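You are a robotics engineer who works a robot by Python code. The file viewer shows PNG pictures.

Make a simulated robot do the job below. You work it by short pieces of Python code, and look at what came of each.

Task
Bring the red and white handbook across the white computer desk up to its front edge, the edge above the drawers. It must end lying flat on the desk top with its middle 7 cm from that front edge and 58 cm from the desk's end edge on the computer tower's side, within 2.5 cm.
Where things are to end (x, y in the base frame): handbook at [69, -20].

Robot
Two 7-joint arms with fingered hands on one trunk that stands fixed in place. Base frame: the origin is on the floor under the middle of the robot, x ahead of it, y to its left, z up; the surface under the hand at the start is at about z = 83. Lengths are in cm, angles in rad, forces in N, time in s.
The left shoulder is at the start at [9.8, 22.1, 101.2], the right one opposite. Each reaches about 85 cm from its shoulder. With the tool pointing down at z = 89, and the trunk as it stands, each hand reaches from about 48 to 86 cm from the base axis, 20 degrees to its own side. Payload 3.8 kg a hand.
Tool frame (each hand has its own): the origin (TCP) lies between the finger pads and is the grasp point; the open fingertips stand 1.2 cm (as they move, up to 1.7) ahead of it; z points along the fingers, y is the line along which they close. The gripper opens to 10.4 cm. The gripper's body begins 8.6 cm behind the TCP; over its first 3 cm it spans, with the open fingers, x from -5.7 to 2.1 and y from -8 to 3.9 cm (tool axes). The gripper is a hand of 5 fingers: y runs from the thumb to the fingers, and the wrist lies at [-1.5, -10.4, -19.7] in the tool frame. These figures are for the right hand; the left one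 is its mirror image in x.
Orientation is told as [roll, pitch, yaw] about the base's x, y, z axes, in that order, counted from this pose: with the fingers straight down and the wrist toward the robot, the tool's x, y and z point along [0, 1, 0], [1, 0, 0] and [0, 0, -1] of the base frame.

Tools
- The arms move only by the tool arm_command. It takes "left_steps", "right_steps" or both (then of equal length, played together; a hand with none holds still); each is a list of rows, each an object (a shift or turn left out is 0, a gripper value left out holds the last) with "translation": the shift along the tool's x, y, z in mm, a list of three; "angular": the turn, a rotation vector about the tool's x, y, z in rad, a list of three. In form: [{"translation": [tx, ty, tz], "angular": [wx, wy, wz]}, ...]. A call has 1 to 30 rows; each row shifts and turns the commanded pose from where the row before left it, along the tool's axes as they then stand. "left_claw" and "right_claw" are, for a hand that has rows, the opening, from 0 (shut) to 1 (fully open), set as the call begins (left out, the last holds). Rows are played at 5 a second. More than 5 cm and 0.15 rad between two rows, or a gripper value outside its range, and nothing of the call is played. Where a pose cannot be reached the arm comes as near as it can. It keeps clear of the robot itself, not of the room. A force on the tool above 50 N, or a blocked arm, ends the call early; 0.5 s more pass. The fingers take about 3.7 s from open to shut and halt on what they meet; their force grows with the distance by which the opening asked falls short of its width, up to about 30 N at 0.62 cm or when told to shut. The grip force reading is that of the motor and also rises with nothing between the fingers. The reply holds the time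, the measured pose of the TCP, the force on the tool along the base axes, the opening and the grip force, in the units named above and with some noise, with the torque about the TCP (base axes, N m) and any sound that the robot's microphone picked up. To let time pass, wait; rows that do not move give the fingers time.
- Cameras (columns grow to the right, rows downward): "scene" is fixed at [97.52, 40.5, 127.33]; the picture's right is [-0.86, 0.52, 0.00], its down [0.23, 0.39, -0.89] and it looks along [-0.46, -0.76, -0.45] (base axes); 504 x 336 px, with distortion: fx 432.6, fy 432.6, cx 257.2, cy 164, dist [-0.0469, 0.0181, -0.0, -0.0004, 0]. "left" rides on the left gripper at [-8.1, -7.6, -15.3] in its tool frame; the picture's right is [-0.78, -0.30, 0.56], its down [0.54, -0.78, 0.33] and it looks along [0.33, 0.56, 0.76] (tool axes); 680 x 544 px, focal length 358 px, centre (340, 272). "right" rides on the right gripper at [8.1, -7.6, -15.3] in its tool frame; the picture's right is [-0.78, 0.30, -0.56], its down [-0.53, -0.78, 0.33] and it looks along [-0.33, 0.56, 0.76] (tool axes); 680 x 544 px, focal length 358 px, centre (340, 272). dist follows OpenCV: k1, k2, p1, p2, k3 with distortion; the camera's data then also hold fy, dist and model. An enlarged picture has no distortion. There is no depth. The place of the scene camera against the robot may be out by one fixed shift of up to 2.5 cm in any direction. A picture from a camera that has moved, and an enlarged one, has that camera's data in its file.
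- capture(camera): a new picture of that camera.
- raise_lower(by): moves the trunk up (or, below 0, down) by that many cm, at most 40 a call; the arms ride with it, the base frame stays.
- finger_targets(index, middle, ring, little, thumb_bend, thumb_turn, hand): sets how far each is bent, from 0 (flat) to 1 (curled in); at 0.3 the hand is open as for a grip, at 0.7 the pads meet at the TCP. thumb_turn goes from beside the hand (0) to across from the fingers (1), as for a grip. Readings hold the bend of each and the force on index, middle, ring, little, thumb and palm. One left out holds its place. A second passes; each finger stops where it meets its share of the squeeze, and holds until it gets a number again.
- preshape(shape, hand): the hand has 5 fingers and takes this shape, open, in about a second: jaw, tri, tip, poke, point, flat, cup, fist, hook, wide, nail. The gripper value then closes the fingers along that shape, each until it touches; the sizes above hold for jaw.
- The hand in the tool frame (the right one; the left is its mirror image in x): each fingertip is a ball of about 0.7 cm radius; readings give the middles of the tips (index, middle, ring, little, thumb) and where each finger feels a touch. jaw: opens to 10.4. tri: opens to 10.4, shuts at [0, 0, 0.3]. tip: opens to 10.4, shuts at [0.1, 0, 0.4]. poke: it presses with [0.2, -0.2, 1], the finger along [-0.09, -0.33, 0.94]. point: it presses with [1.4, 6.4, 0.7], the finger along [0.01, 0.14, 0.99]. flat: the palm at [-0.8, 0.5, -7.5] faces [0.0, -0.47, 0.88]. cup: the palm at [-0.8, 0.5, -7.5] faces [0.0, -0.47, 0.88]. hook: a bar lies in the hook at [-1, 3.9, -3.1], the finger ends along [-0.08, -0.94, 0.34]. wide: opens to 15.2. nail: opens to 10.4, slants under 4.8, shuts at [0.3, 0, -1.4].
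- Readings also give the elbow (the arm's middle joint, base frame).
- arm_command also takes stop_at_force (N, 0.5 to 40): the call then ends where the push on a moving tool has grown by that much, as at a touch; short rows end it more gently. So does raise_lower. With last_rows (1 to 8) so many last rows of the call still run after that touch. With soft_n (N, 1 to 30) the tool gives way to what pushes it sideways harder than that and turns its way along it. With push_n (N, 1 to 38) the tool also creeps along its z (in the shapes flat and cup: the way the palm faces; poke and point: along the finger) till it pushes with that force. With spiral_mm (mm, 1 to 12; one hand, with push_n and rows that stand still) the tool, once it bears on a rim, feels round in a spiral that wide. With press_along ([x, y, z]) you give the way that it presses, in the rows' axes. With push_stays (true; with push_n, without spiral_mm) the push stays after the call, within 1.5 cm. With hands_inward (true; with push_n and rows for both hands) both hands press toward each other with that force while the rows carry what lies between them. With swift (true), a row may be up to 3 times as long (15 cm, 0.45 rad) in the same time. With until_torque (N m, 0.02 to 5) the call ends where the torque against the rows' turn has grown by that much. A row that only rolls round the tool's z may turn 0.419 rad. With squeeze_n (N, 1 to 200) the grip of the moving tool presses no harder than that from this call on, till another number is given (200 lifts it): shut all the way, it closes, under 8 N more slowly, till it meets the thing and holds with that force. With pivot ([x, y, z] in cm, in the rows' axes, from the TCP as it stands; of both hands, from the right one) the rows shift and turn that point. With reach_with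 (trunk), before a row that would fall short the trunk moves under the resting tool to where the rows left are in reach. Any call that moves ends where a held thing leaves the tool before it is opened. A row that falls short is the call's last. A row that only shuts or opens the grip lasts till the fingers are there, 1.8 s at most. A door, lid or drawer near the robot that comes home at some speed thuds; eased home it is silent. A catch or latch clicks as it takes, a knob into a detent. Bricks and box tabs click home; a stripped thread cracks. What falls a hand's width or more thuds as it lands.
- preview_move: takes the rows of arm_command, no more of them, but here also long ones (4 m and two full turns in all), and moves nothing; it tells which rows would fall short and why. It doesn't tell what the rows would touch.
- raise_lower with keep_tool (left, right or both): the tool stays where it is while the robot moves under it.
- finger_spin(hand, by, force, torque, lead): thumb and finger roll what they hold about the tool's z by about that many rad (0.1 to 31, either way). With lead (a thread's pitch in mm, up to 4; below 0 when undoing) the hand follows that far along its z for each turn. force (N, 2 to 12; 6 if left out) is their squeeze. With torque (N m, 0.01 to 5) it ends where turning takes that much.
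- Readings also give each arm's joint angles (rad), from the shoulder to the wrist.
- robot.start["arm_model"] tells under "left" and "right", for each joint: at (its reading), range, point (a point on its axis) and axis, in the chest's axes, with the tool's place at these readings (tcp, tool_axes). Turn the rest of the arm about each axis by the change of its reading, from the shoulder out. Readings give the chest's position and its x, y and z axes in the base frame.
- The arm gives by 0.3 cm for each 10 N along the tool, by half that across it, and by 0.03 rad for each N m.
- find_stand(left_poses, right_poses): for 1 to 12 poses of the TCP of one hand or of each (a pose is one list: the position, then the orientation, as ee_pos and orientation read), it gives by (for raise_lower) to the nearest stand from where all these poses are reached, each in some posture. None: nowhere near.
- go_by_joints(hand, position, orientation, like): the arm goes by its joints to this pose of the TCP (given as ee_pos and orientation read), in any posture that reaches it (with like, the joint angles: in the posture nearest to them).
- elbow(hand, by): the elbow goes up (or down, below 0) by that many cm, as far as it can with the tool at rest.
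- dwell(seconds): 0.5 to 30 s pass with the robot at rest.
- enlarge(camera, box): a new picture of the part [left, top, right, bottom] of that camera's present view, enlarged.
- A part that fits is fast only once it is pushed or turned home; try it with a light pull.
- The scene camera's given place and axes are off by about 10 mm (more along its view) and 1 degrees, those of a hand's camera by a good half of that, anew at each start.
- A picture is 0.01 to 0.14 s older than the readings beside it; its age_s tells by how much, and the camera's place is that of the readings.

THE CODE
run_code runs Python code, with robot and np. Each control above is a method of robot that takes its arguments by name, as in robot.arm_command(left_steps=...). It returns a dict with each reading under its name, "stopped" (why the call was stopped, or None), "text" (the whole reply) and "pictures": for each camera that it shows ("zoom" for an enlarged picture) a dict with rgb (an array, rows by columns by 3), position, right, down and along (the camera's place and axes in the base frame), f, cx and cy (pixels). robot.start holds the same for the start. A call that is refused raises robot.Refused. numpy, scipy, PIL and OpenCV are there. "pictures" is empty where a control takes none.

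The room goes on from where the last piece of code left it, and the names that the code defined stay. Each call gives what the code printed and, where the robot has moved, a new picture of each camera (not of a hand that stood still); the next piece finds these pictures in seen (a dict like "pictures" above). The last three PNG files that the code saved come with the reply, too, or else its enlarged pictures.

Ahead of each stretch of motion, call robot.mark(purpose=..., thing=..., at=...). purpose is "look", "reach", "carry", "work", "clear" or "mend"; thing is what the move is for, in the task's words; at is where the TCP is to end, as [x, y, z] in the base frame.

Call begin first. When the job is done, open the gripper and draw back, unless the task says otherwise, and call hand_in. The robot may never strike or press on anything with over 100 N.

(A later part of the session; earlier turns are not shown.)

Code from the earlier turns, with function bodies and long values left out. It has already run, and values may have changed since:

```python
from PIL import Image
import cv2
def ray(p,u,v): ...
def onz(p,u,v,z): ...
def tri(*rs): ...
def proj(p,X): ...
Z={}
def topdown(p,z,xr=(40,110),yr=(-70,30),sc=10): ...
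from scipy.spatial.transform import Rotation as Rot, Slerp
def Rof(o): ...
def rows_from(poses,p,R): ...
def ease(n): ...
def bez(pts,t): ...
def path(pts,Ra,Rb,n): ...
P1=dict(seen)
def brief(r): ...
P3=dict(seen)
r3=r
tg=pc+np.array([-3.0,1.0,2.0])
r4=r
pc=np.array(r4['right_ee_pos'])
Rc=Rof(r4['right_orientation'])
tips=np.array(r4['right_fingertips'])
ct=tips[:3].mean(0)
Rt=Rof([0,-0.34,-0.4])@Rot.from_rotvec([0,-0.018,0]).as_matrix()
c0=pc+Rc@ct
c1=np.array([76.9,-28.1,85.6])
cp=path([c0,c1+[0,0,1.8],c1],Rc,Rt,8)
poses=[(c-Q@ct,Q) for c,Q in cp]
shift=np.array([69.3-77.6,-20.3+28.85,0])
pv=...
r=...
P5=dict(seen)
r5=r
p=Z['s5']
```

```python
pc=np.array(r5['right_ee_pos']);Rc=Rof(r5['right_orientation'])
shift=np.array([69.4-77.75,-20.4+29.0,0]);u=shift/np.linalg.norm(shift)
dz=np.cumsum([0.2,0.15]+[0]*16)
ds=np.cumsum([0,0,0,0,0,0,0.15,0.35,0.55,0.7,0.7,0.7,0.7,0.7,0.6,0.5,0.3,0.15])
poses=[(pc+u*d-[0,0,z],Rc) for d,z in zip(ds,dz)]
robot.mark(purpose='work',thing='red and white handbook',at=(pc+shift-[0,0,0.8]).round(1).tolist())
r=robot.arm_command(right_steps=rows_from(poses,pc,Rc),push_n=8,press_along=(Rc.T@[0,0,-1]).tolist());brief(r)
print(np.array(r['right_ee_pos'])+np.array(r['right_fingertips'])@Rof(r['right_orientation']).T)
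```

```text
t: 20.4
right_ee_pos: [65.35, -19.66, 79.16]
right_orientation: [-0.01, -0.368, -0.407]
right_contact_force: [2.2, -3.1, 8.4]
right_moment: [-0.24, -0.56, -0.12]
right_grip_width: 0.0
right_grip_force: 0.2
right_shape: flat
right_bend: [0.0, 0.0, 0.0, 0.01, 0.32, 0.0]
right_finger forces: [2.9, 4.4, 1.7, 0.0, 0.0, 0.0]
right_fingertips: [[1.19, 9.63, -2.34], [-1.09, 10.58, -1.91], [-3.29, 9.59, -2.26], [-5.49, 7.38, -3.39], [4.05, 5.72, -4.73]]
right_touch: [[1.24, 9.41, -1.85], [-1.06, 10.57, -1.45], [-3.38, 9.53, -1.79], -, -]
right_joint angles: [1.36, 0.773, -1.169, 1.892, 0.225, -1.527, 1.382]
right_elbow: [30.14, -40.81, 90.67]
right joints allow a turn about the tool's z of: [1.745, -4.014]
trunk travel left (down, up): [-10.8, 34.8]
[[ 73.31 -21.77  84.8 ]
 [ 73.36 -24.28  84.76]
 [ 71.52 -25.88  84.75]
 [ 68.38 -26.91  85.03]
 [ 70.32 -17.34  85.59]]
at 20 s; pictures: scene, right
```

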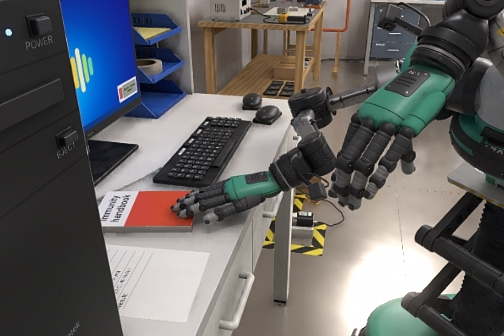

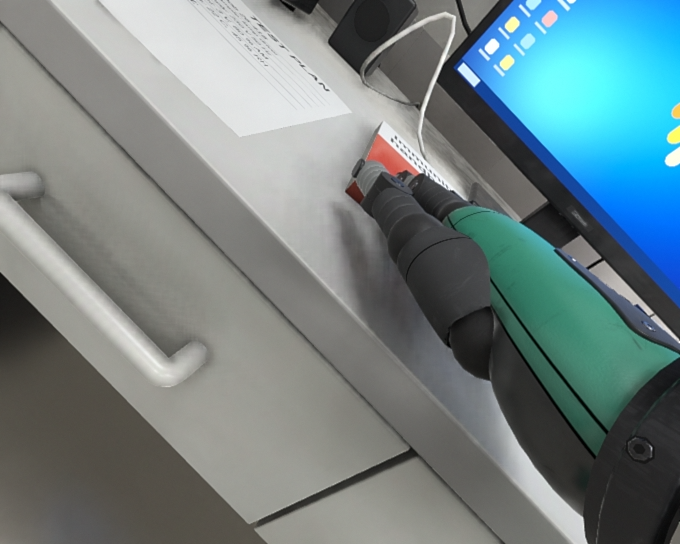

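```python
P6=dict(seen);r6=r
Z['s6']=robot.enlarge(camera='scene',box=[85,160,235,260])['pictures']['zoom']
p=Z['s6'];Image.fromarray(p['rgb']).resize((p['rgb'].shape[1]*2,p['rgb'].shape[0]*2),Image.LANCZOS).save('z_s6.png')
ims=[topdown(q,83.2,xr=(70,105),yr=(-50,-20),sc=15) for q in (Z['r'],P1['right'],P3['right'])]
Image.fromarray(np.hstack(ims)).save('cable.png')
# cable polyline in the start view, intersected with rays of the closer views
cs=np.array([(589,540),(589,400),(589,330),(588,260),(590,210),(600,160),(622,105),(650,45),(675,0)],float)
cs=np.vstack([np.linspace(a,b,30) for a,b in zip(cs,cs[1:])])
for q,pts in ((P1['right'],[(365,240),(362,215),(368,180),(385,145),(396,322),(440,435),(452,470)]),(P3['right'],[(429,205),(425,170),(429,135)])):
    for uv in pts:
        best=min((tri(ray(q,*uv),ray(Z['r'],*c)) for c in cs),key=lambda t:t[1][0]);print(uv,best)
```

```text
(365, 240) (array([ 89.52, -37.12,  82.48]), [0.0, 0.0])
(362, 215) (array([ 91.39, -36.05,  83.56]), [0.0, 0.0])
(368, 180) (array([ 93.51, -35.08,  85.89]), [0.02, 0.02])
(385, 145) (array([ 94.64, -34.36,  89.23]), [0.01, 0.01])
(396, 322) (array([ 81.71, -39.87,  82.84]), [0.0, 0.0])
(440, 435) (array([ 72.22, -43.  ,  83.61]), [0.0, 0.0])
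(452, 470) (array([ 69.99, -42.15,  85.5 ]), [0.31, 0.31])
(429, 205) (array([ 88.54, -37.64,  82.22]), [0.0, 0.0])
(425, 170) (array([ 90.87, -36.08,  83.75]), [0.0, 0.0])
(429, 135) (array([ 93.02, -35.19,  85.58]), [0.01, 0.01])
at 20 s; pictures: z_s6.png, cable.png
```

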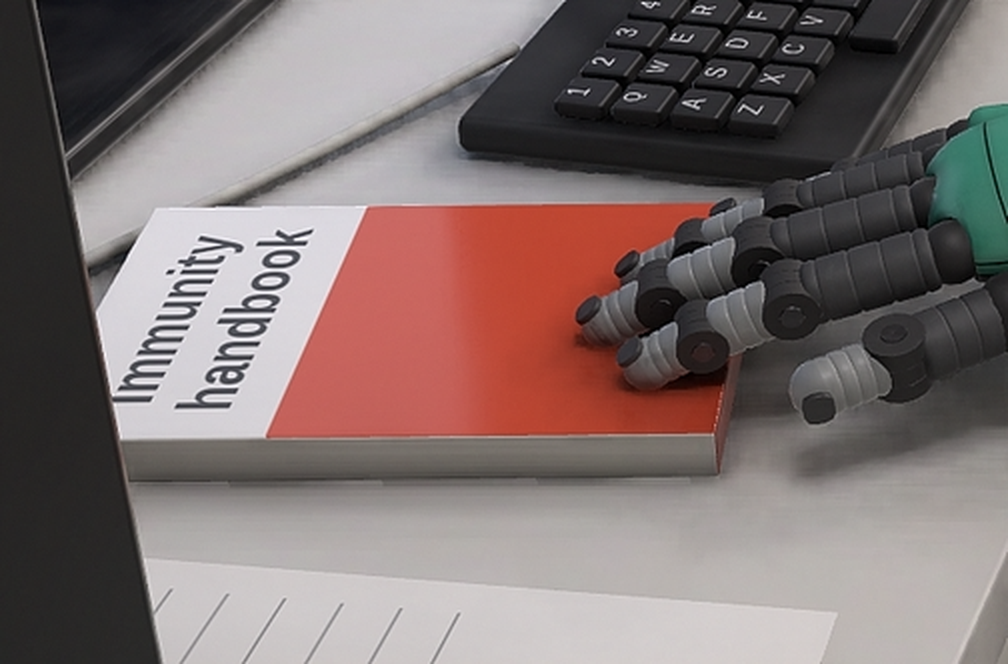

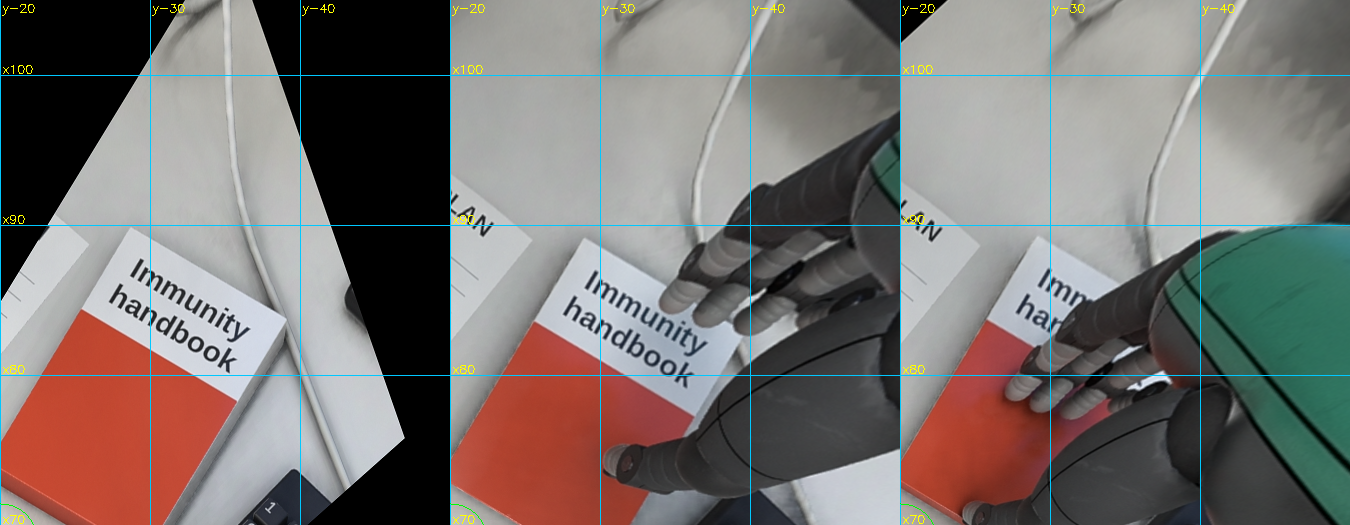

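```python
pc=np.array(r6['right_ee_pos']);Rc=Rof(r6['right_orientation'])
ax=np.array([0.8545,-0.5196,0]);rt=np.array([-0.5196,-0.8545,0]);E=np.array([85.16,-33.43,0])
Rt=Rof([0,-0.3,-0.546])@Rot.from_rotvec([0,0.09,0]).as_matrix()
ct=np.array([-1.1,3.97,0.22])
fin=E+1.5*rt+1.35*ax+[0,0,83.85]-Rt@ct
mid=np.array([76.5,-27.8,86.4])
poses=path([pc,pc+[1.0,-0.7,5.5],mid],Rc,Rt,9)
pv=robot.preview_move(right_steps=rows_from(poses+[(fin+[0,0,2.5],Rt),(fin,Rt),(fin+shift/2,Rt),(fin+shift*1.1,Rt)],pc,Rc));print(fin,pv['text'])
if 'every row is in reach' in pv['text']:
    robot.mark(purpose='mend',thing='red and white handbook',at=mid.round(1).tolist())
    r=robot.arm_command(right_steps=rows_from(poses,pc,Rc));print(r['stopped'],r['right_ee_pos'])
    if r['stopped'] is None and r['right_ee_pos'][2]>85:
        r=robot.finger_targets(index=0.44,middle=0.43,ring=0.45,little=0.3,hand='right');brief(r)
        print(np.array(r['right_ee_pos'])+np.array(r['right_fingertips'])@Rof(r['right_orientation']).T)
```

```text
[ 82.77 -32.48  82.98] every row is in reach
right fingertips at the last pose, as now bent (base frame): [[81.4, -26.4, 87.2], [81.2, -28.9, 86.9], [79.3, -30.3, 86.8], [76.0, -31.0, 87.1], [79.0, -21.8, 88.6]]
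None [76.64, -27.71, 85.6]
t: 23.9
right_ee_pos: [76.61, -27.72, 85.55]
right_orientation: [0.082, -0.273, -0.539]
right_contact_force: [0.1, 1.0, -0.2]
right_mean force: [0.11, -0.01, -0.09]
right_moment: [0.03, -0.02, 0.01]
right_grip_width: 4.5
right_grip_force: 0.0
right_shape: fingers
right_bend: [0.35, 0.28, 0.34, 0.31, 0.33, 0.11]
right_finger forces: [0.1, 0.0, 0.0, 0.1, 0.1, 0.1]
right_fingertips: [[0.64, 5.37, 0.19], [-1.15, 6.17, 0.79], [-2.8, 5.27, 0.26], [-4.76, 5.6, -1.9], [4.01, 5.66, -4.67]]
right_joint angles: [1.543, 0.653, -1.023, 1.358, 0.438, -1.333, 1.133]
right_elbow: [33.67, -37.73, 94.45]
trunk travel left (down, up): [-10.9, 34.8]
[[ 81.42 -29.83  86.87]
 [ 81.36 -31.82  86.36]
 [ 79.66 -32.77  86.5 ]
 [ 78.38 -34.48  88.51]
 [ 81.99 -26.73  91.87]]
at 24 s; pictures: scene, right
```

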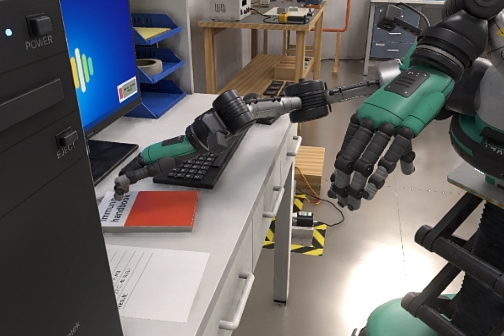

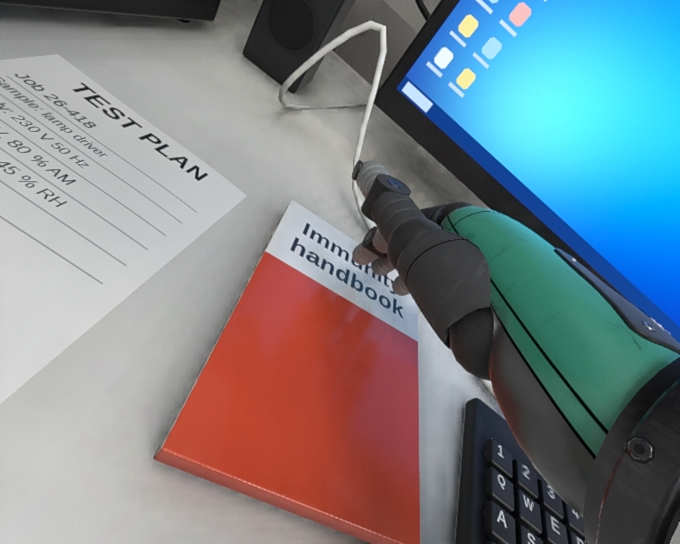

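```python
P7=dict(seen);r7=r
print({k:onz(P7['right'],*uv,84.3)[:2] for k,uv in dict(A=(160,447),D=(293,201)).items()})
pc=np.array(r7['right_ee_pos']);Rc=Rof(r7['right_orientation'])
tg=fin+[0,0,1.9]
poses=path([pc,tg+[-0.8,0.6,1.0],tg],Rc,Rt,7)
robot.mark(purpose='reach',thing='red and white handbook',at=fin.round(1).tolist())
r=robot.arm_command(right_steps=rows_from(poses,pc,Rc));brief(r)
def tipsw(r): return np.array(r['right_ee_pos'])+np.array(r['right_fingertips'])@Rof(r['right_orientation']).T
T=tipsw(r);print(np.c_[(T-E)@ax,(T-E)@rt,T[:,2]])
```

```text
{'A': array([ 73.27, -19.25]), 'D': array([ 88.27, -28.56])}
t: 25.8
right_ee_pos: [82.69, -32.46, 84.97]
right_orientation: [0.088, -0.301, -0.547]
right_contact_force: [0.3, -0.1, -0.6]
right_moment: [0.0, 0.01, -0.02]
right_grip_width: 4.83
right_grip_force: 0.0
right_shape: fingers
right_bend: [0.44, 0.43, 0.45, 0.32, 0.33, 0.13]
right_finger forces: [0.1, 0.1, 0.1, 0.0, 0.0, 0.0]
right_fingertips: [[0.56, 4.0, 0.39], [-1.05, 4.25, 0.36], [-2.85, 4.0, 0.11], [-4.72, 5.47, -1.79], [4.01, 5.66, -4.67]]
right_joint angles: [1.614, 0.52, -1.007, 0.944, 0.429, -1.091, 0.988]
right_elbow: [35.93, -34.75, 95.43]
right joints allow a turn about the tool's z of: [0.524, -1.047]
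trunk travel left (down, up): [-10.9, 34.8]
[[ 1.31 -0.14 85.83]
 [ 1.58  1.47 85.8 ]
 [ 1.31  3.29 85.81]
 [ 2.2   5.32 87.9 ]
 [ 1.31 -3.13 91.43]]
at 26 s; pictures: scene, right
```

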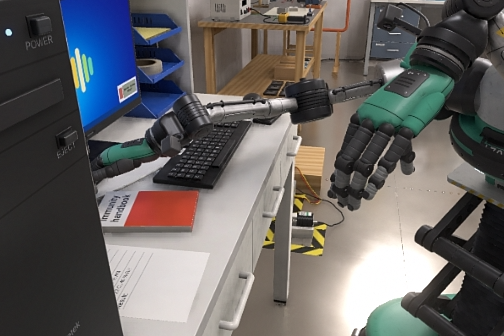

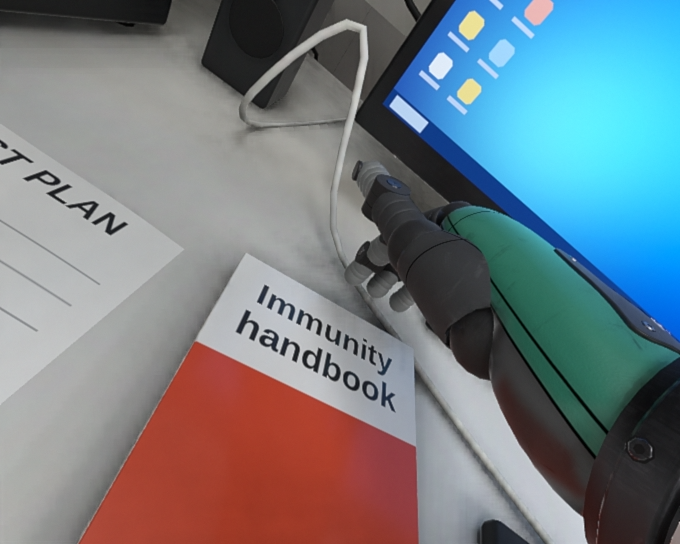

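```python
P8=dict(seen);r8=r
p=robot.enlarge(camera='right',box=[230,220,440,388])['pictures']['zoom'];Z['r8']=p
im=cv2.resize(p['rgb'],None,fx=2,fy=2,interpolation=cv2.INTER_CUBIC)
for t in T[:3]:
    for z,c in ((t[2],(0,255,0)),(84.3,(255,0,255))):
        q=np.array([t[0],t[1],z]);uv=proj(p,q)*2
        cv2.circle(im,tuple(int(v) for v in uv),int(2*0.7*p['f']/((q-p['position'])@p['along'])),c,1)
Image.fromarray(im).save('r8.png')
for k,uv in dict(D=(246,253),C=(413,347),c1=(345,262),c2=(385,325),c3=(420,375)).items():
    q=onz(P8['right'],*uv,84.3 if k in 'DC' else 83.15);print(k,q,((q-E)@ax).round(2),((q-E)@rt).round(2))
```

```text
D [ 88.59 -28.6   84.3 ] 0.43 -5.91
C [ 82.59 -38.93  84.3 ] 0.66 6.03
c1 [ 90.17 -37.19  83.15] 6.24 0.61
c2 [ 84.86 -38.6   83.15] 2.43 4.57
c3 [ 81.12 -39.9   83.15] -0.09 7.62
at 26 s; pictures: r8.png
```

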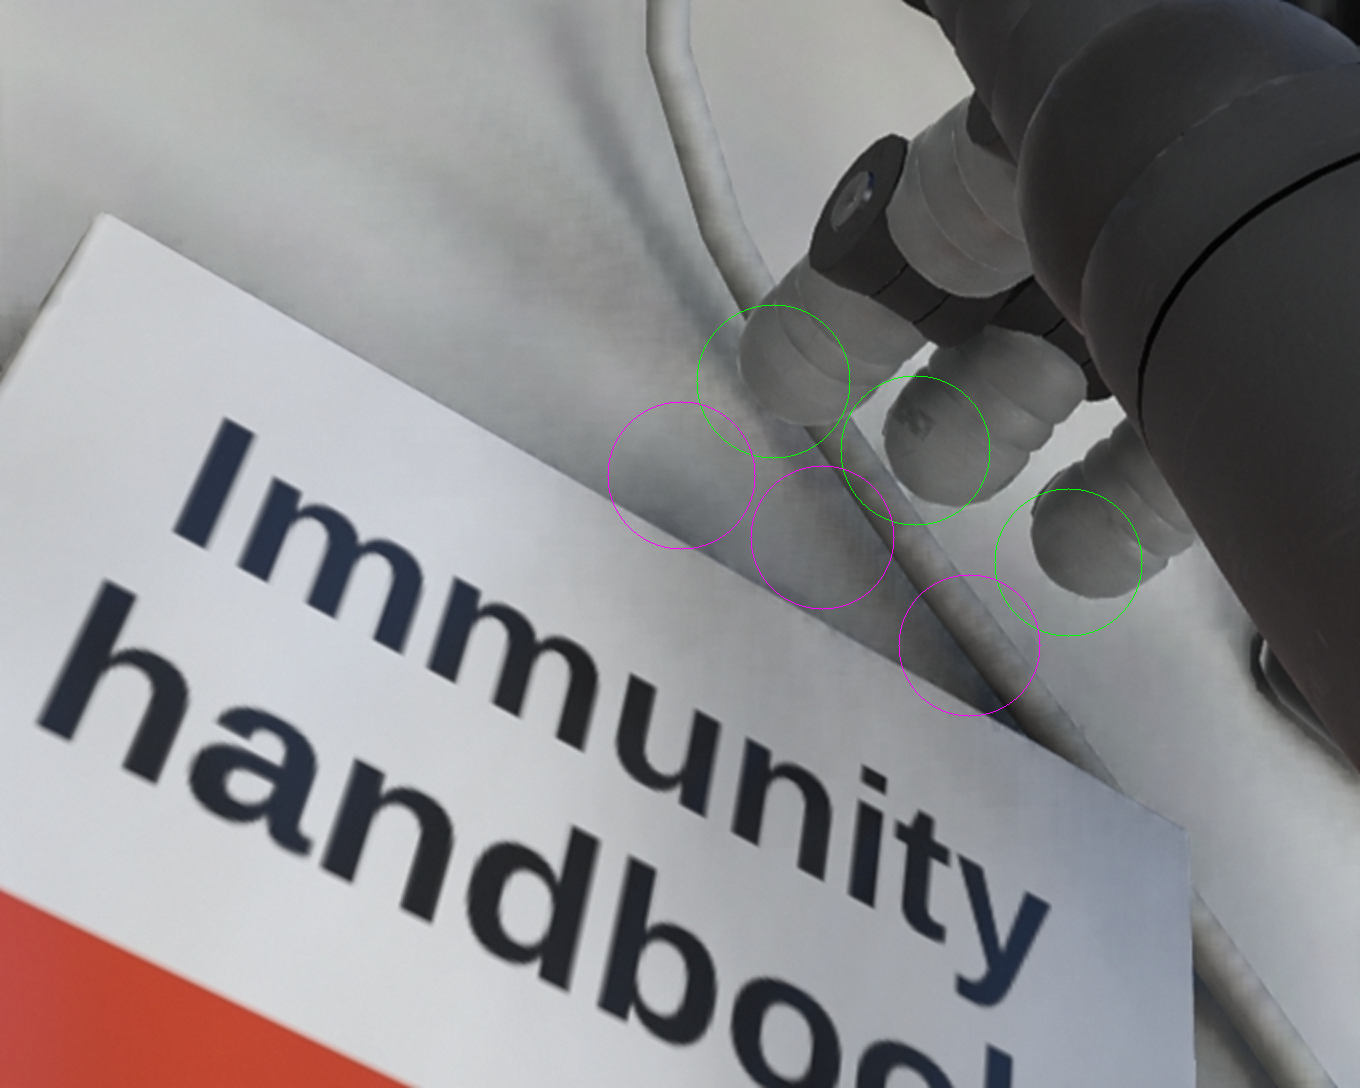

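```python
pc=np.array(r8['right_ee_pos']);Rc=Rof(r8['right_orientation'])
dz=np.cumsum([0.25,0.35,0.35,0.3,0.25,0.2,0.12,0.08]);da=np.cumsum([0.15,0.1,0,0,0,0,0,0])
poses=[(pc+ax*a-[0,0,z],Rc) for a,z in zip(da,dz)]
robot.mark(purpose='reach',thing='red and white handbook',at=poses[-1][0].round(1).tolist())
r=robot.arm_command(right_steps=rows_from(poses,pc,Rc),stop_at_force=4)
T=tipsw(r);print(r['stopped'],r['right_contact_force'],r['right_finger forces']);print(np.c_[(T-E)@ax,(T-E)@rt,T[:,2]])
if r['stopped'] is None and T[:3,2].max()<84.1:
    pc=np.array(r['right_ee_pos']);Rc=Rof(r['right_orientation'])
    shift=np.array([-8.2,8.5,0]);u=shift/np.linalg.norm(shift)
    ds=np.cumsum([0.2,0.3,0.3,0.35,0.45,0.6,0.7,0.7,0.7,0.7,0.7,0.6,0.45,0.25])
    poses=[(pc+u*d,Rc) for d in ds]
    robot.mark(purpose='work',thing='red and white handbook',at=(pc+shift+0.7*u).round(1).tolist())
    r=robot.arm_command(right_steps=rows_from(poses,pc,Rc),stop_at_force=15);brief(r)
    print(tipsw(r))
```

```text
stopped in row 8 (right hand): the force on the tool changed by as much as was asked; the commanded pose now lies on the row's line, as far along as the tool got [0.6, -1.8, 2.6] [0.1, 0.0, 3.2, 0.1, 0.1, 0.1]
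[[ 1.61 -0.16 84.42]
 [ 1.87  1.44 84.4 ]
 [ 1.6   3.11 84.38]
 [ 2.34  5.17 86.43]
 [ 1.56 -3.18 90.  ]]
at 28 s; pictures: scene, right
```

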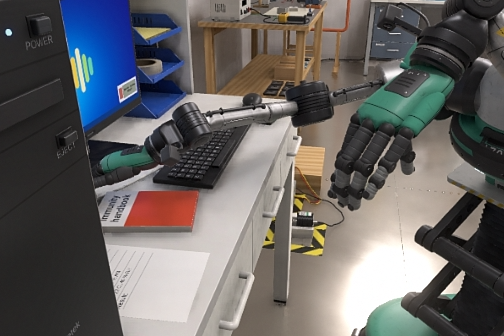

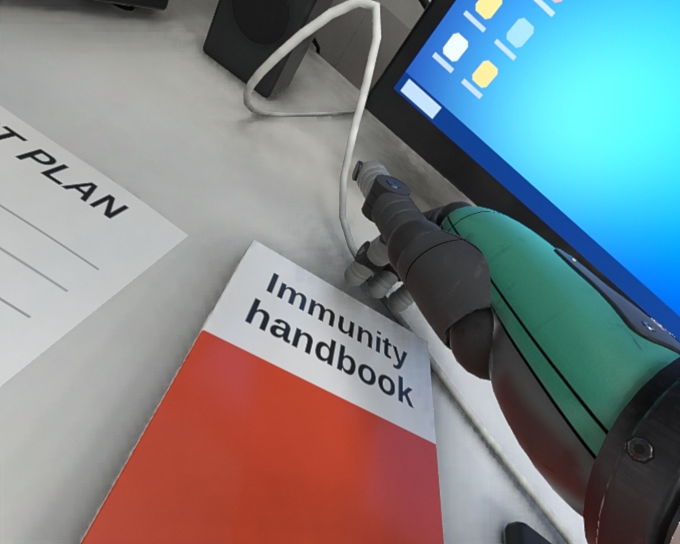

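```python
P9=dict(seen);r9=r;brief(r)
tc=r['right_touch'];print(tc)
Rc=Rof(r['right_orientation']);pc=np.array(r['right_ee_pos'])
q=pc+Rc@np.array(tc[2]);print(q,(q-E)@ax,(q-E)@rt)
p=robot.enlarge(camera='right',box=[310,230,450,342])['pictures']['zoom'];Z['r9']=p
Image.fromarray(cv2.resize(p['rgb'],None,fx=2,fy=2,interpolation=cv2.INTER_CUBIC)).save('r9.png')
p=robot.enlarge(camera='scene',box=[70,160,154,216])['pictures']['zoom'];Z['s9']=p
Image.fromarray(cv2.resize(p['rgb'],None,fx=2,fy=2,interpolation=cv2.INTER_CUBIC)).save('s9.png')
```

```text
t: 27.8
right_ee_pos: [82.97, -32.59, 83.52]
right_orientation: [0.084, -0.311, -0.548]
right_contact_force: [0.6, -1.8, 2.6]
right_moment: [-0.14, -0.02, 0.02]
right_grip_width: 4.82
right_grip_force: 1.6
right_shape: fingers
right_bend: [0.44, 0.43, 0.45, 0.34, 0.33, 0.13]
right_finger forces: [0.1, 0.0, 3.2, 0.1, 0.1, 0.1]
right_fingertips: [[0.56, 4.0, 0.39], [-1.05, 4.25, 0.36], [-2.71, 3.99, 0.15], [-4.61, 5.32, -1.74], [4.01, 5.66, -4.67]]
right_touch: [-, -, [-2.98, 4.05, 0.93], -, -]
right_joint angles: [1.597, 0.508, -1.011, 0.918, 0.405, -1.058, 1.0]
right_elbow: [35.9, -34.11, 94.79]
right joints allow a turn about the tool's z of: [0.524, -1.047]
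trunk travel left (down, up): [-10.9, 34.8]
stopped in row 8 (right hand): the force on the tool changed by as much as was asked; the commanded pose now lies on the row's line, as far along as the tool got
[None, None, [-2.98, 4.05, 0.93], None, None]
[ 85.06 -37.25  83.64] 1.903498961974968 3.3188443778364145
at 28 s; pictures: r9.png, s9.png
```

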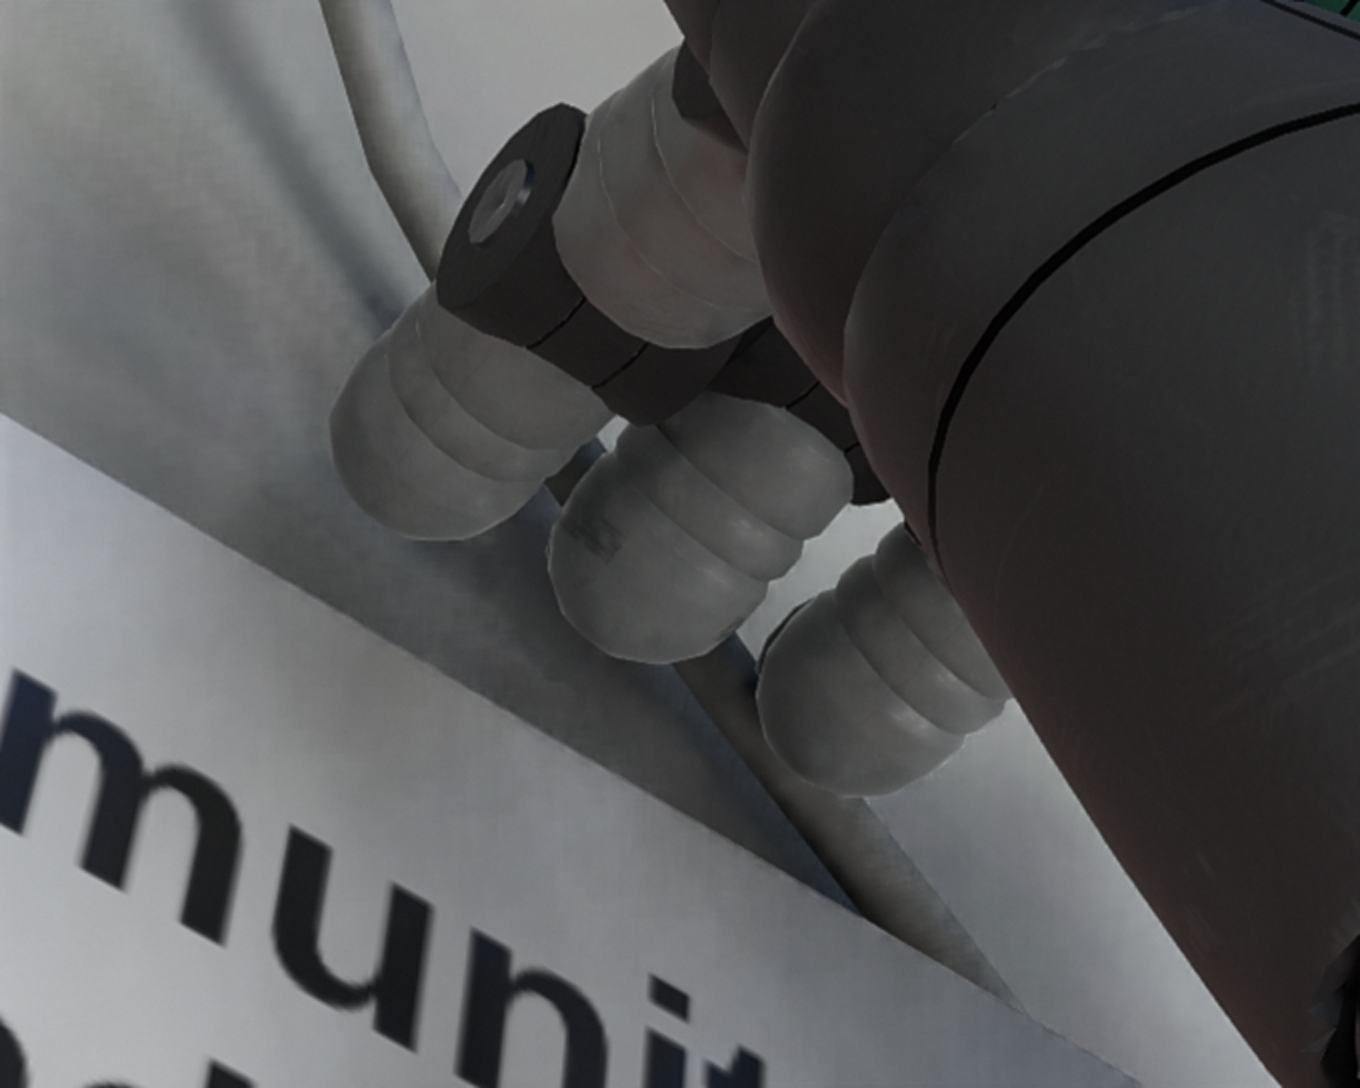

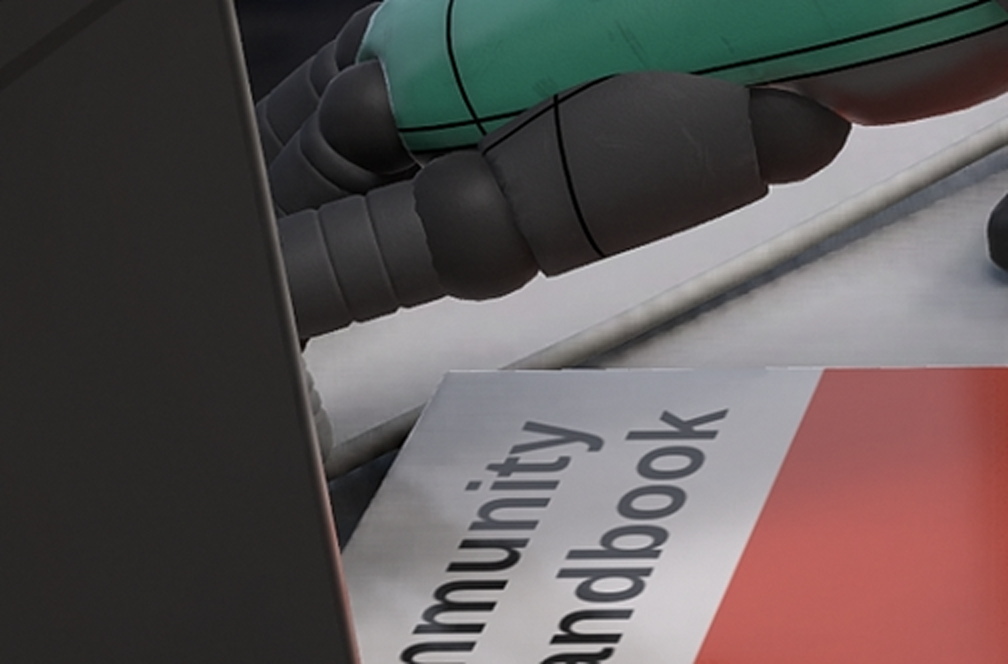

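```python
shift=np.array([-8.2,8.5,0]);u=shift/np.linalg.norm(shift)
ds=np.cumsum([0.2,0.25,0.25,0.2,0.2,0.3,0.4]+[0.5]*10+[0.35,0.2])
dz=np.cumsum([-0.08,0,0.1,0.15,0.12,0.06,0]+[0]*12)
poses=[(pc+u*d-[0,0,z],Rc) for d,z in zip(ds,dz)]
robot.mark(purpose='work',thing='red and white handbook',at=(pc+shift+0.9*u-[0,0,0.4]).round(1).tolist())
r=robot.arm_command(right_steps=rows_from(poses,pc,Rc),stop_at_force=12);brief(r)
print(tipsw(r))
```

```text
t: 32.1
right_ee_pos: [77.83, -27.16, 83.28]
right_orientation: [0.092, -0.302, -0.549]
right_contact_force: [1.2, 0.0, 0.9]
right_moment: [-0.02, -0.01, 0.05]
right_grip_width: 4.79
right_grip_force: 0.3
right_shape: fingers
right_bend: [0.44, 0.43, 0.45, 0.32, 0.33, 0.14]
right_finger forces: [0.1, 0.0, 0.6, 0.0, 0.0, 0.0]
right_fingertips: [[0.61, 4.05, 0.44], [-1.05, 4.25, 0.36], [-2.89, 3.95, 0.07], [-4.72, 5.4, -1.72], [4.01, 5.66, -4.67]]
right_touch: [-, -, [-2.98, 3.37, -0.17], -, -]
right_joint angles: [1.485, 0.604, -1.0, 1.306, 0.347, -1.274, 1.162]
right_elbow: [34.08, -36.71, 92.79]
right joints allow a turn about the tool's z of: [1.047, -1.745]
trunk travel left (down, up): [-10.9, 34.8]
[[ 81.56 -28.68  84.12]
 [ 80.88 -30.21  84.11]
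 [ 79.63 -31.63  84.13]
 [ 79.37 -33.8   86.11]
 [ 83.03 -26.16  89.75]]
at 32 s; pictures: scene, right
```

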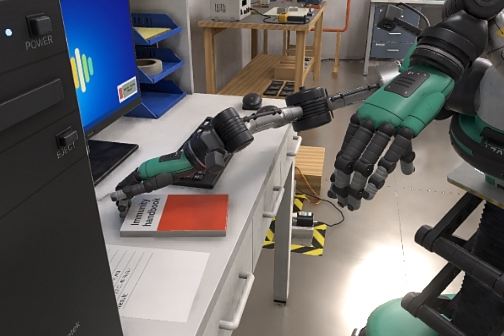

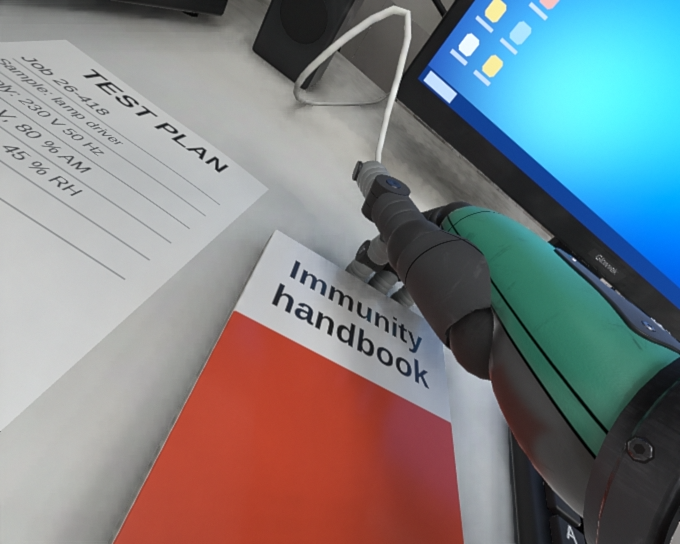

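```python
P10=dict(seen);r10=r
q=P10['right']
pts={k:onz(q,*uv,84.3) for k,uv in dict(D=(275,230),SL=(234,310),SR=(451,423),L=(113,543)).items()};print(pts)
q=P9['right']
print({k:onz(q,*uv,84.3) for k,uv in dict(D=(254,240),SL=(202,329),SR=(436,444),L=(81,543)).items()})
p=robot.enlarge(camera='scene',box=[110,160,275,270])['pictures']['zoom'];Z['s10']=p
Image.fromarray(cv2.resize(p['rgb'],None,fx=2,fy=2,interpolation=cv2.INTER_CUBIC)).save('s10.png')
```

```text
{'D': array([ 83.93, -24.21,  84.3 ]), 'SL': array([ 78.73, -21.04,  84.3 ]), 'SR': array([ 72.53, -31.29,  84.3 ]), 'L': array([ 71.99, -16.89,  84.3 ])}
{'D': array([ 88.49, -28.45,  84.3 ]), 'SL': array([ 83.22, -25.19,  84.3 ]), 'SR': array([ 77.04, -35.53,  84.3 ]), 'L': array([ 77.38, -21.67,  84.3 ])}
at 32 s; pictures: s10.png
```

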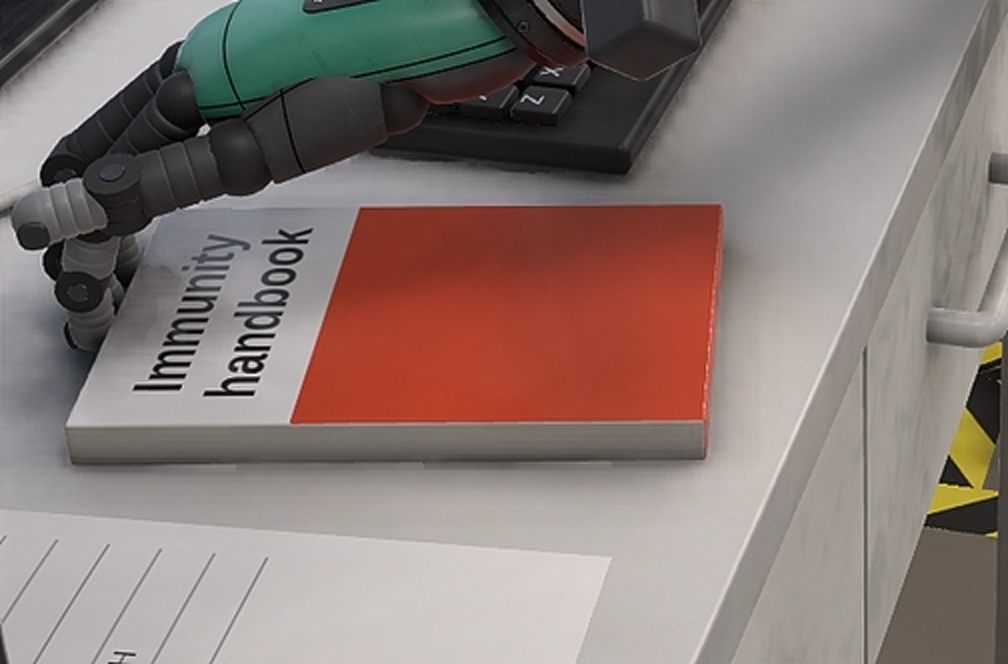

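```python
pc=np.array(r10['right_ee_pos']);Rc=Rof(r10['right_orientation'])
tg=pc+np.array([-3.7,4.25,-0.05])
poses=path([pc,tg],Rc,Rc,12)
robot.mark(purpose='work',thing='red and white handbook',at=tg.round(1).tolist())
r=robot.arm_command(right_steps=rows_from(poses,pc,Rc));brief(r);print(tipsw(r))
p=robot.enlarge(camera='scene',box=[120,160,285,270])['pictures']['zoom'];Z['s11']=p
Image.fromarray(cv2.resize(p['rgb'],None,fx=2,fy=2,interpolation=cv2.INTER_CUBIC)).save('s11.png')
```

```text
t: 35.0
right_ee_pos: [74.09, -23.01, 83.18]
right_orientation: [0.092, -0.302, -0.549]
right_contact_force: [0.0, -0.1, -0.7]
right_moment: [-0.02, -0.02, -0.02]
right_grip_width: 4.87
right_grip_force: 0.0
right_shape: fingers
right_bend: [0.44, 0.43, 0.44, 0.32, 0.33, 0.14]
right_finger forces: [0.0, 0.0, 0.0, 0.0, 0.0, 0.0]
right_fingertips: [[0.54, 4.09, 0.59], [-1.05, 4.25, 0.36], [-2.51, 4.22, -0.1], [-4.69, 5.39, -1.84], [4.01, 5.66, -4.67]]
right_joint angles: [1.456, 0.625, -1.03, 1.503, 0.321, -1.415, 1.265]
right_elbow: [33.25, -37.03, 92.04]
right joints allow a turn about the tool's z of: [1.396, -2.269]
trunk travel left (down, up): [-10.9, 34.8]
[[ 77.87 -24.63  83.88]
 [ 77.14 -26.06  84.01]
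 [ 76.25 -27.27  84.31]
 [ 75.6  -29.61  86.12]
 [ 79.29 -22.01  89.65]]
at 35 s; pictures: scene, right, s11.png
```

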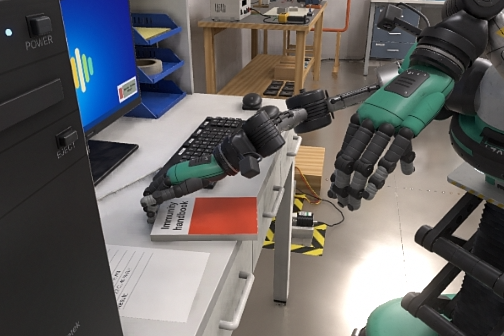

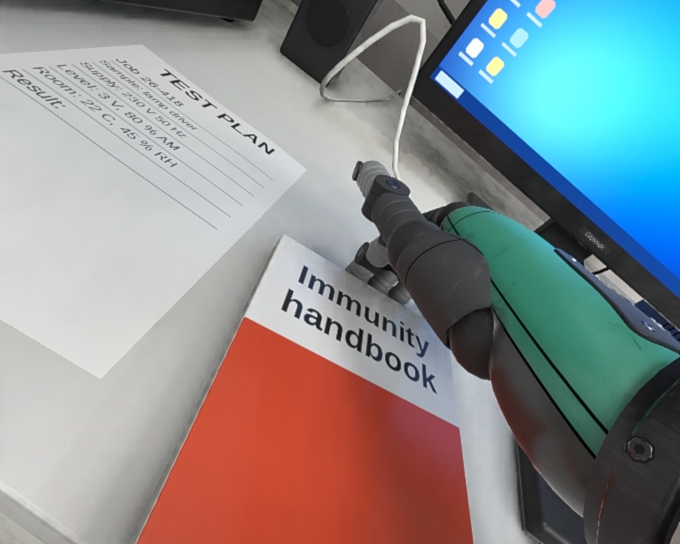

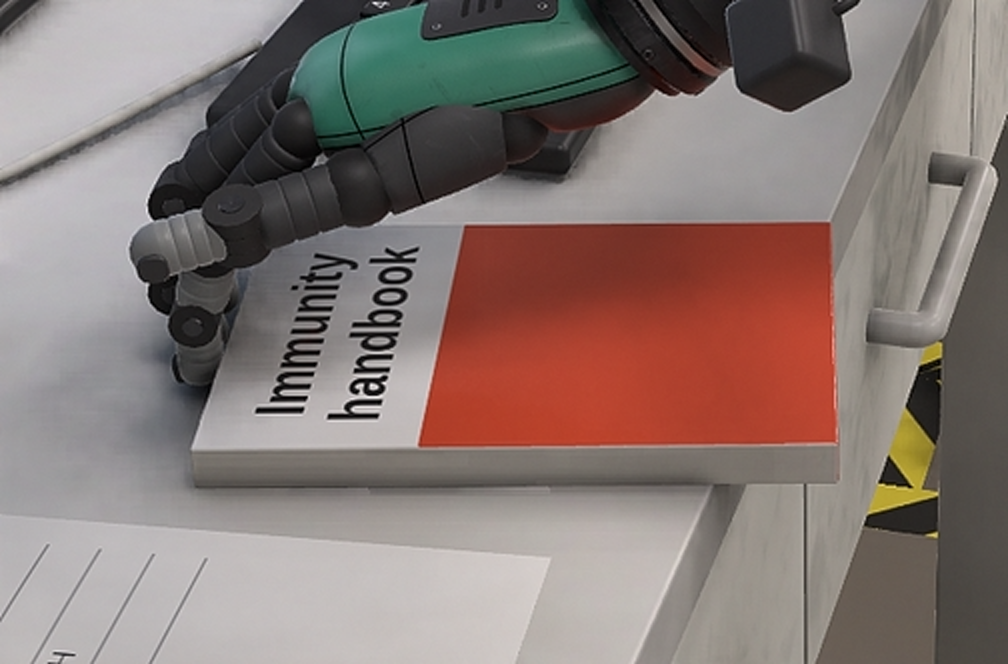

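```python
P11=dict(seen);r11=r
q=P11['right']
pts={k:onz(q,*uv,84.3) for k,uv in dict(D=(283,234),SL=(244,317),SR=(459,428)).items()}
a=pts['D']-pts['SL'];a/=np.linalg.norm(a)
print('hand cam middle',(pts['SL']+pts['SR'])/2-a*(8.82-6.1),'paper corner',onz(q,100,379,82.95))
p=Z['s11']
A,B,D=[onz(p,u_/2,v_/2,84.3) for u_,v_ in ((837,442),(830,223),(191,449))]
e0,e1=[onz(p,u_/2,v_/2,82.95) for u_,v_ in ((636,662),(930,0))]
c=(B+D)/2;ue=(e1-e0)[:2];ue/=np.linalg.norm(ue);n=np.array([-ue[1],ue[0]])
print('scene size',np.linalg.norm(A-D),np.linalg.norm(A-B),'middle',c,'from front',(c-e0)[:2]@n,'along from paper corner',(c-onz(p,551/2,558/2,82.95))[:2]@ue)
pl=robot.capture(camera='left')['pictures']['left']
Image.fromarray(cv2.resize(pl['rgb'],None,fx=2,fy=2,interpolation=cv2.INTER_CUBIC)).save('l11.png')
```

```text
hand cam middle [ 69.24 -20.81  84.3 ] paper corner [ 72.99 -12.51  82.95]
scene size 17.9275267709097 11.72607880934544 middle [ 71.77 -19.7   84.3 ] from front 6.8087109312499 along from paper corner 8.549324946328722
at 35 s; pictures: l11.png
```

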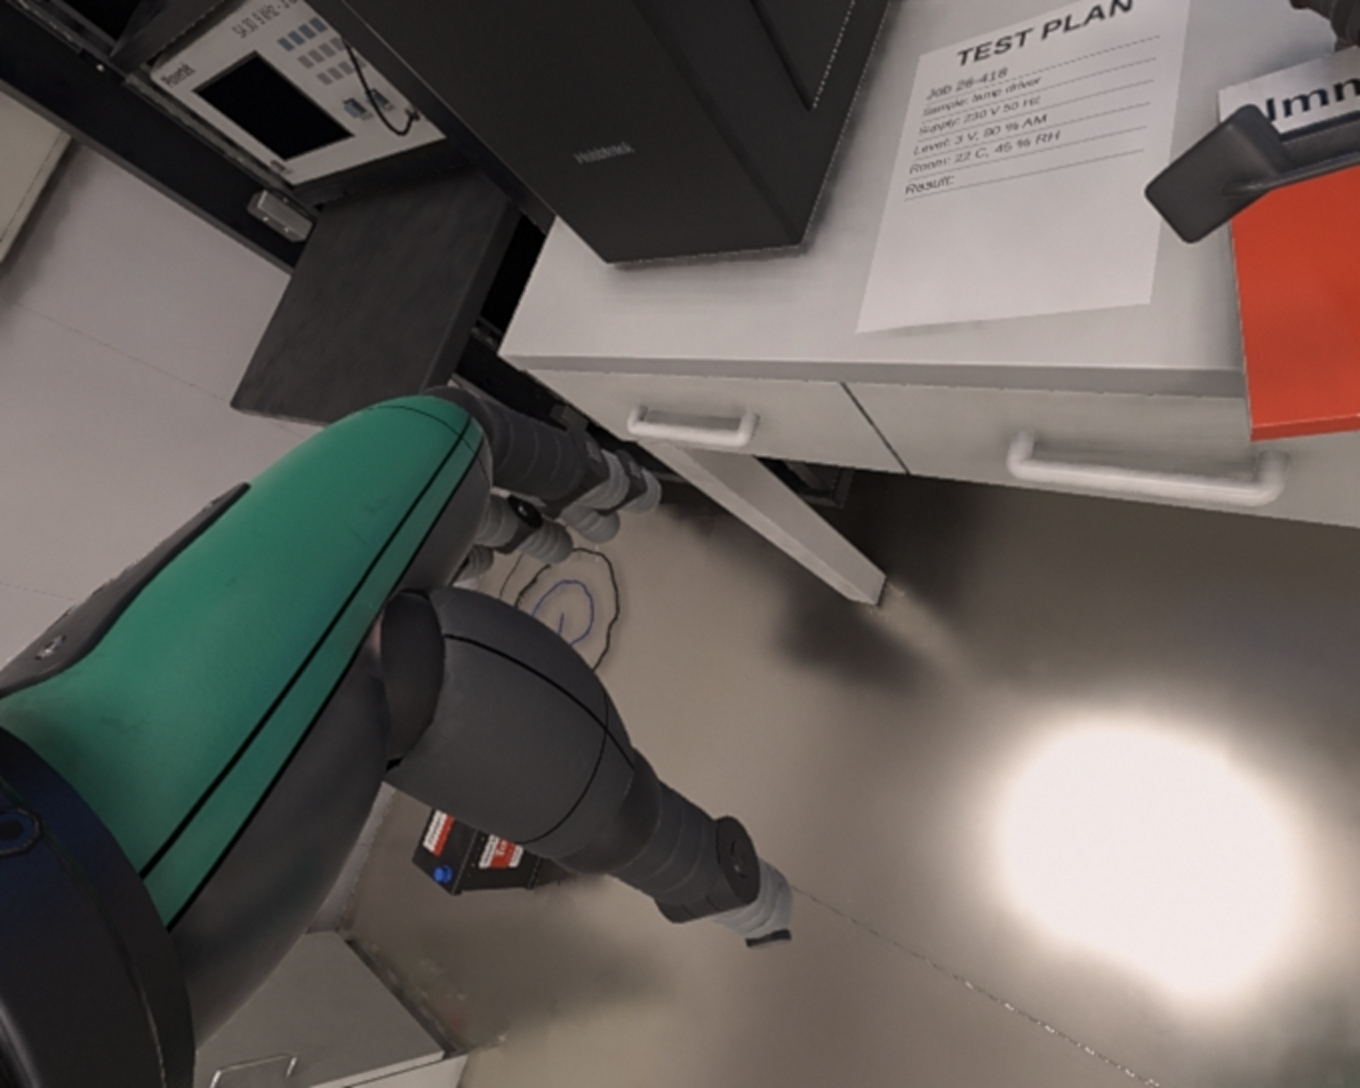

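```python
pc=np.array(r11['right_ee_pos']);Rc=Rof(r11['right_orientation'])
up=pc+0.8*ax+[0,0,7]
end=np.array([62,-27,101.]);Re=Rof([0,-0.1,-0.35])
pa=path([pc,pc+1.2*ax+[0,0,0.8],up],Rc,Rc,5)
pb=path([up,up+[-2,-0.5,6],end],Rc,Re,9)
pv=robot.preview_move(right_steps=rows_from(pa+pb,pc,Rc));print(pv['text'])
if 'every row is in reach' in pv['text']:
    robot.mark(purpose='clear',thing='red and white handbook',at=end.tolist())
    r=robot.arm_command(right_steps=rows_from(pa,pc,Rc))
    if r['stopped'] is None: r=robot.arm_command(right_steps=rows_from(pb,up,Rc),right_claw=1.0)
    brief(r)
p=robot.enlarge(camera='scene',box=[120,160,285,270])['pictures']['zoom'];Z['s12']=p
Image.fromarray(cv2.resize(p['rgb'],None,fx=2,fy=2,interpolation=cv2.INTER_CUBIC)).save('s12.png')
```

```text
every row is in reach
right fingertips at the last pose, as now bent (base frame): [[66.2, -27.7, 100.9], [65.7, -29.4, 101.0], [65.2, -30.7, 101.5], [65.4, -33.1, 103.3], [68.4, -24.9, 106.2]]
t: 38.6
right_ee_pos: [62.08, -26.91, 100.86]
right_orientation: [-0.004, -0.098, -0.352]
right_contact_force: [0.5, 1.2, -0.1]
right_moment: [0.02, 0.02, -0.01]
right_grip_width: 0.01
right_grip_force: 0.0
right_shape: flat
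right_bend: [0.0, 0.0, 0.01, 0.04, 0.7, 0.0]
right_finger forces: [0.0, 0.0, 0.0, 0.0, 0.0, 0.1]
right_fingertips: [[1.26, 9.58, -2.38], [-1.13, 10.63, -1.97], [-3.26, 9.67, -2.4], [-5.41, 7.22, -3.21], [4.01, 5.66, -4.67]]
right_joint angles: [1.696, 0.82, -0.777, 1.756, 0.826, -1.852, 0.878]
right_elbow: [31.34, -41.99, 99.48]
right joints allow a turn about the tool's z of: [1.745, -2.094]
trunk travel left (down, up): [-10.9, 34.8]
at 39 s; pictures: scene, right, s12.png
```

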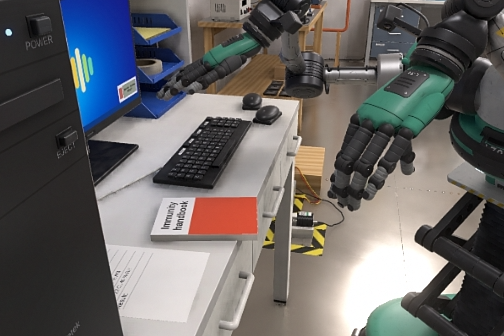

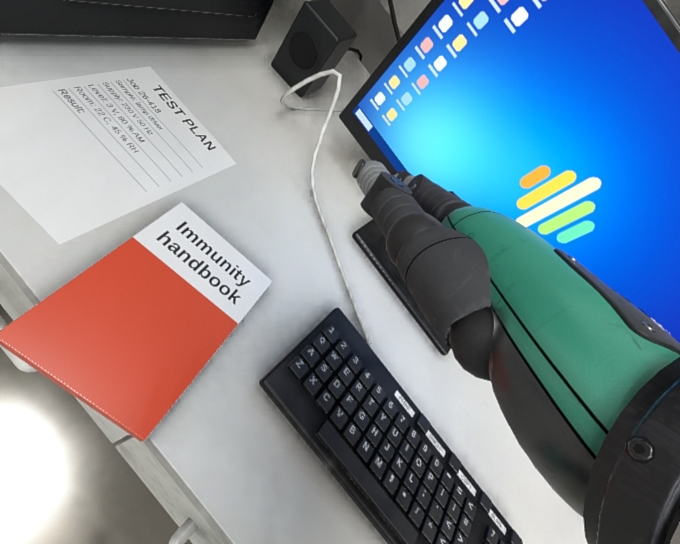

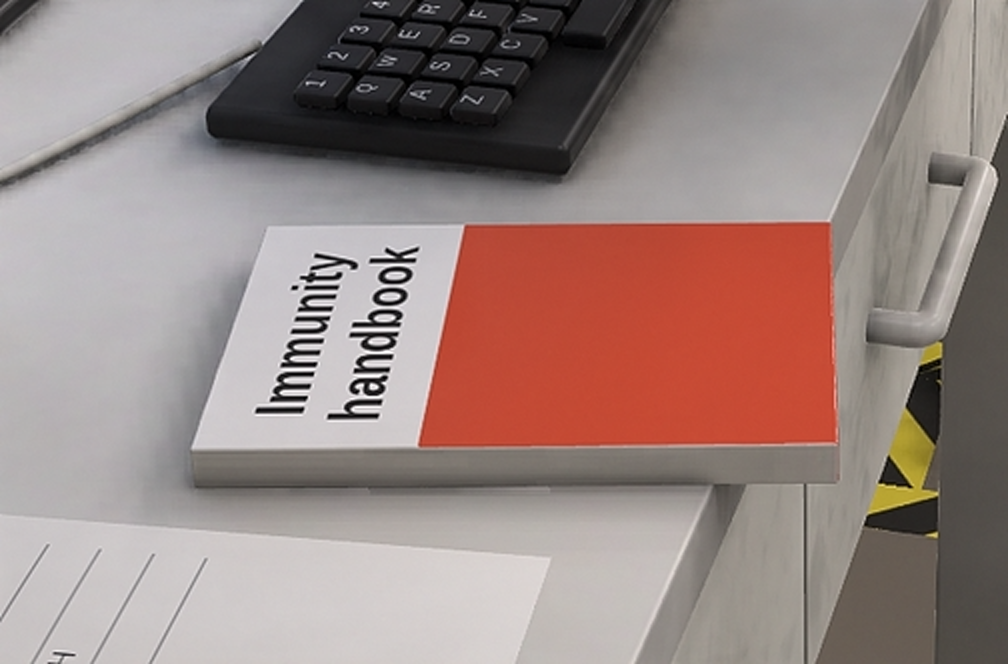

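```python
q=seen['right']
c=(onz(q,182,202,84.3)+onz(q,143,439,84.3))/2
e0,e1=onz(q,0,252,82.95),onz(q,237,543,82.95)
ue=(e1-e0)[:2];ue/=np.linalg.norm(ue)
print('middle',c,'from front',(c-e0)[:2]@np.array([-ue[1],ue[0]]))
```

```text
middle [ 69.21 -20.98  84.3 ] from front 6.625679088823874
at 39 s; pictures: none, as the robot has not moved
```

Request:
hand_in()

```text
Handed in.
```

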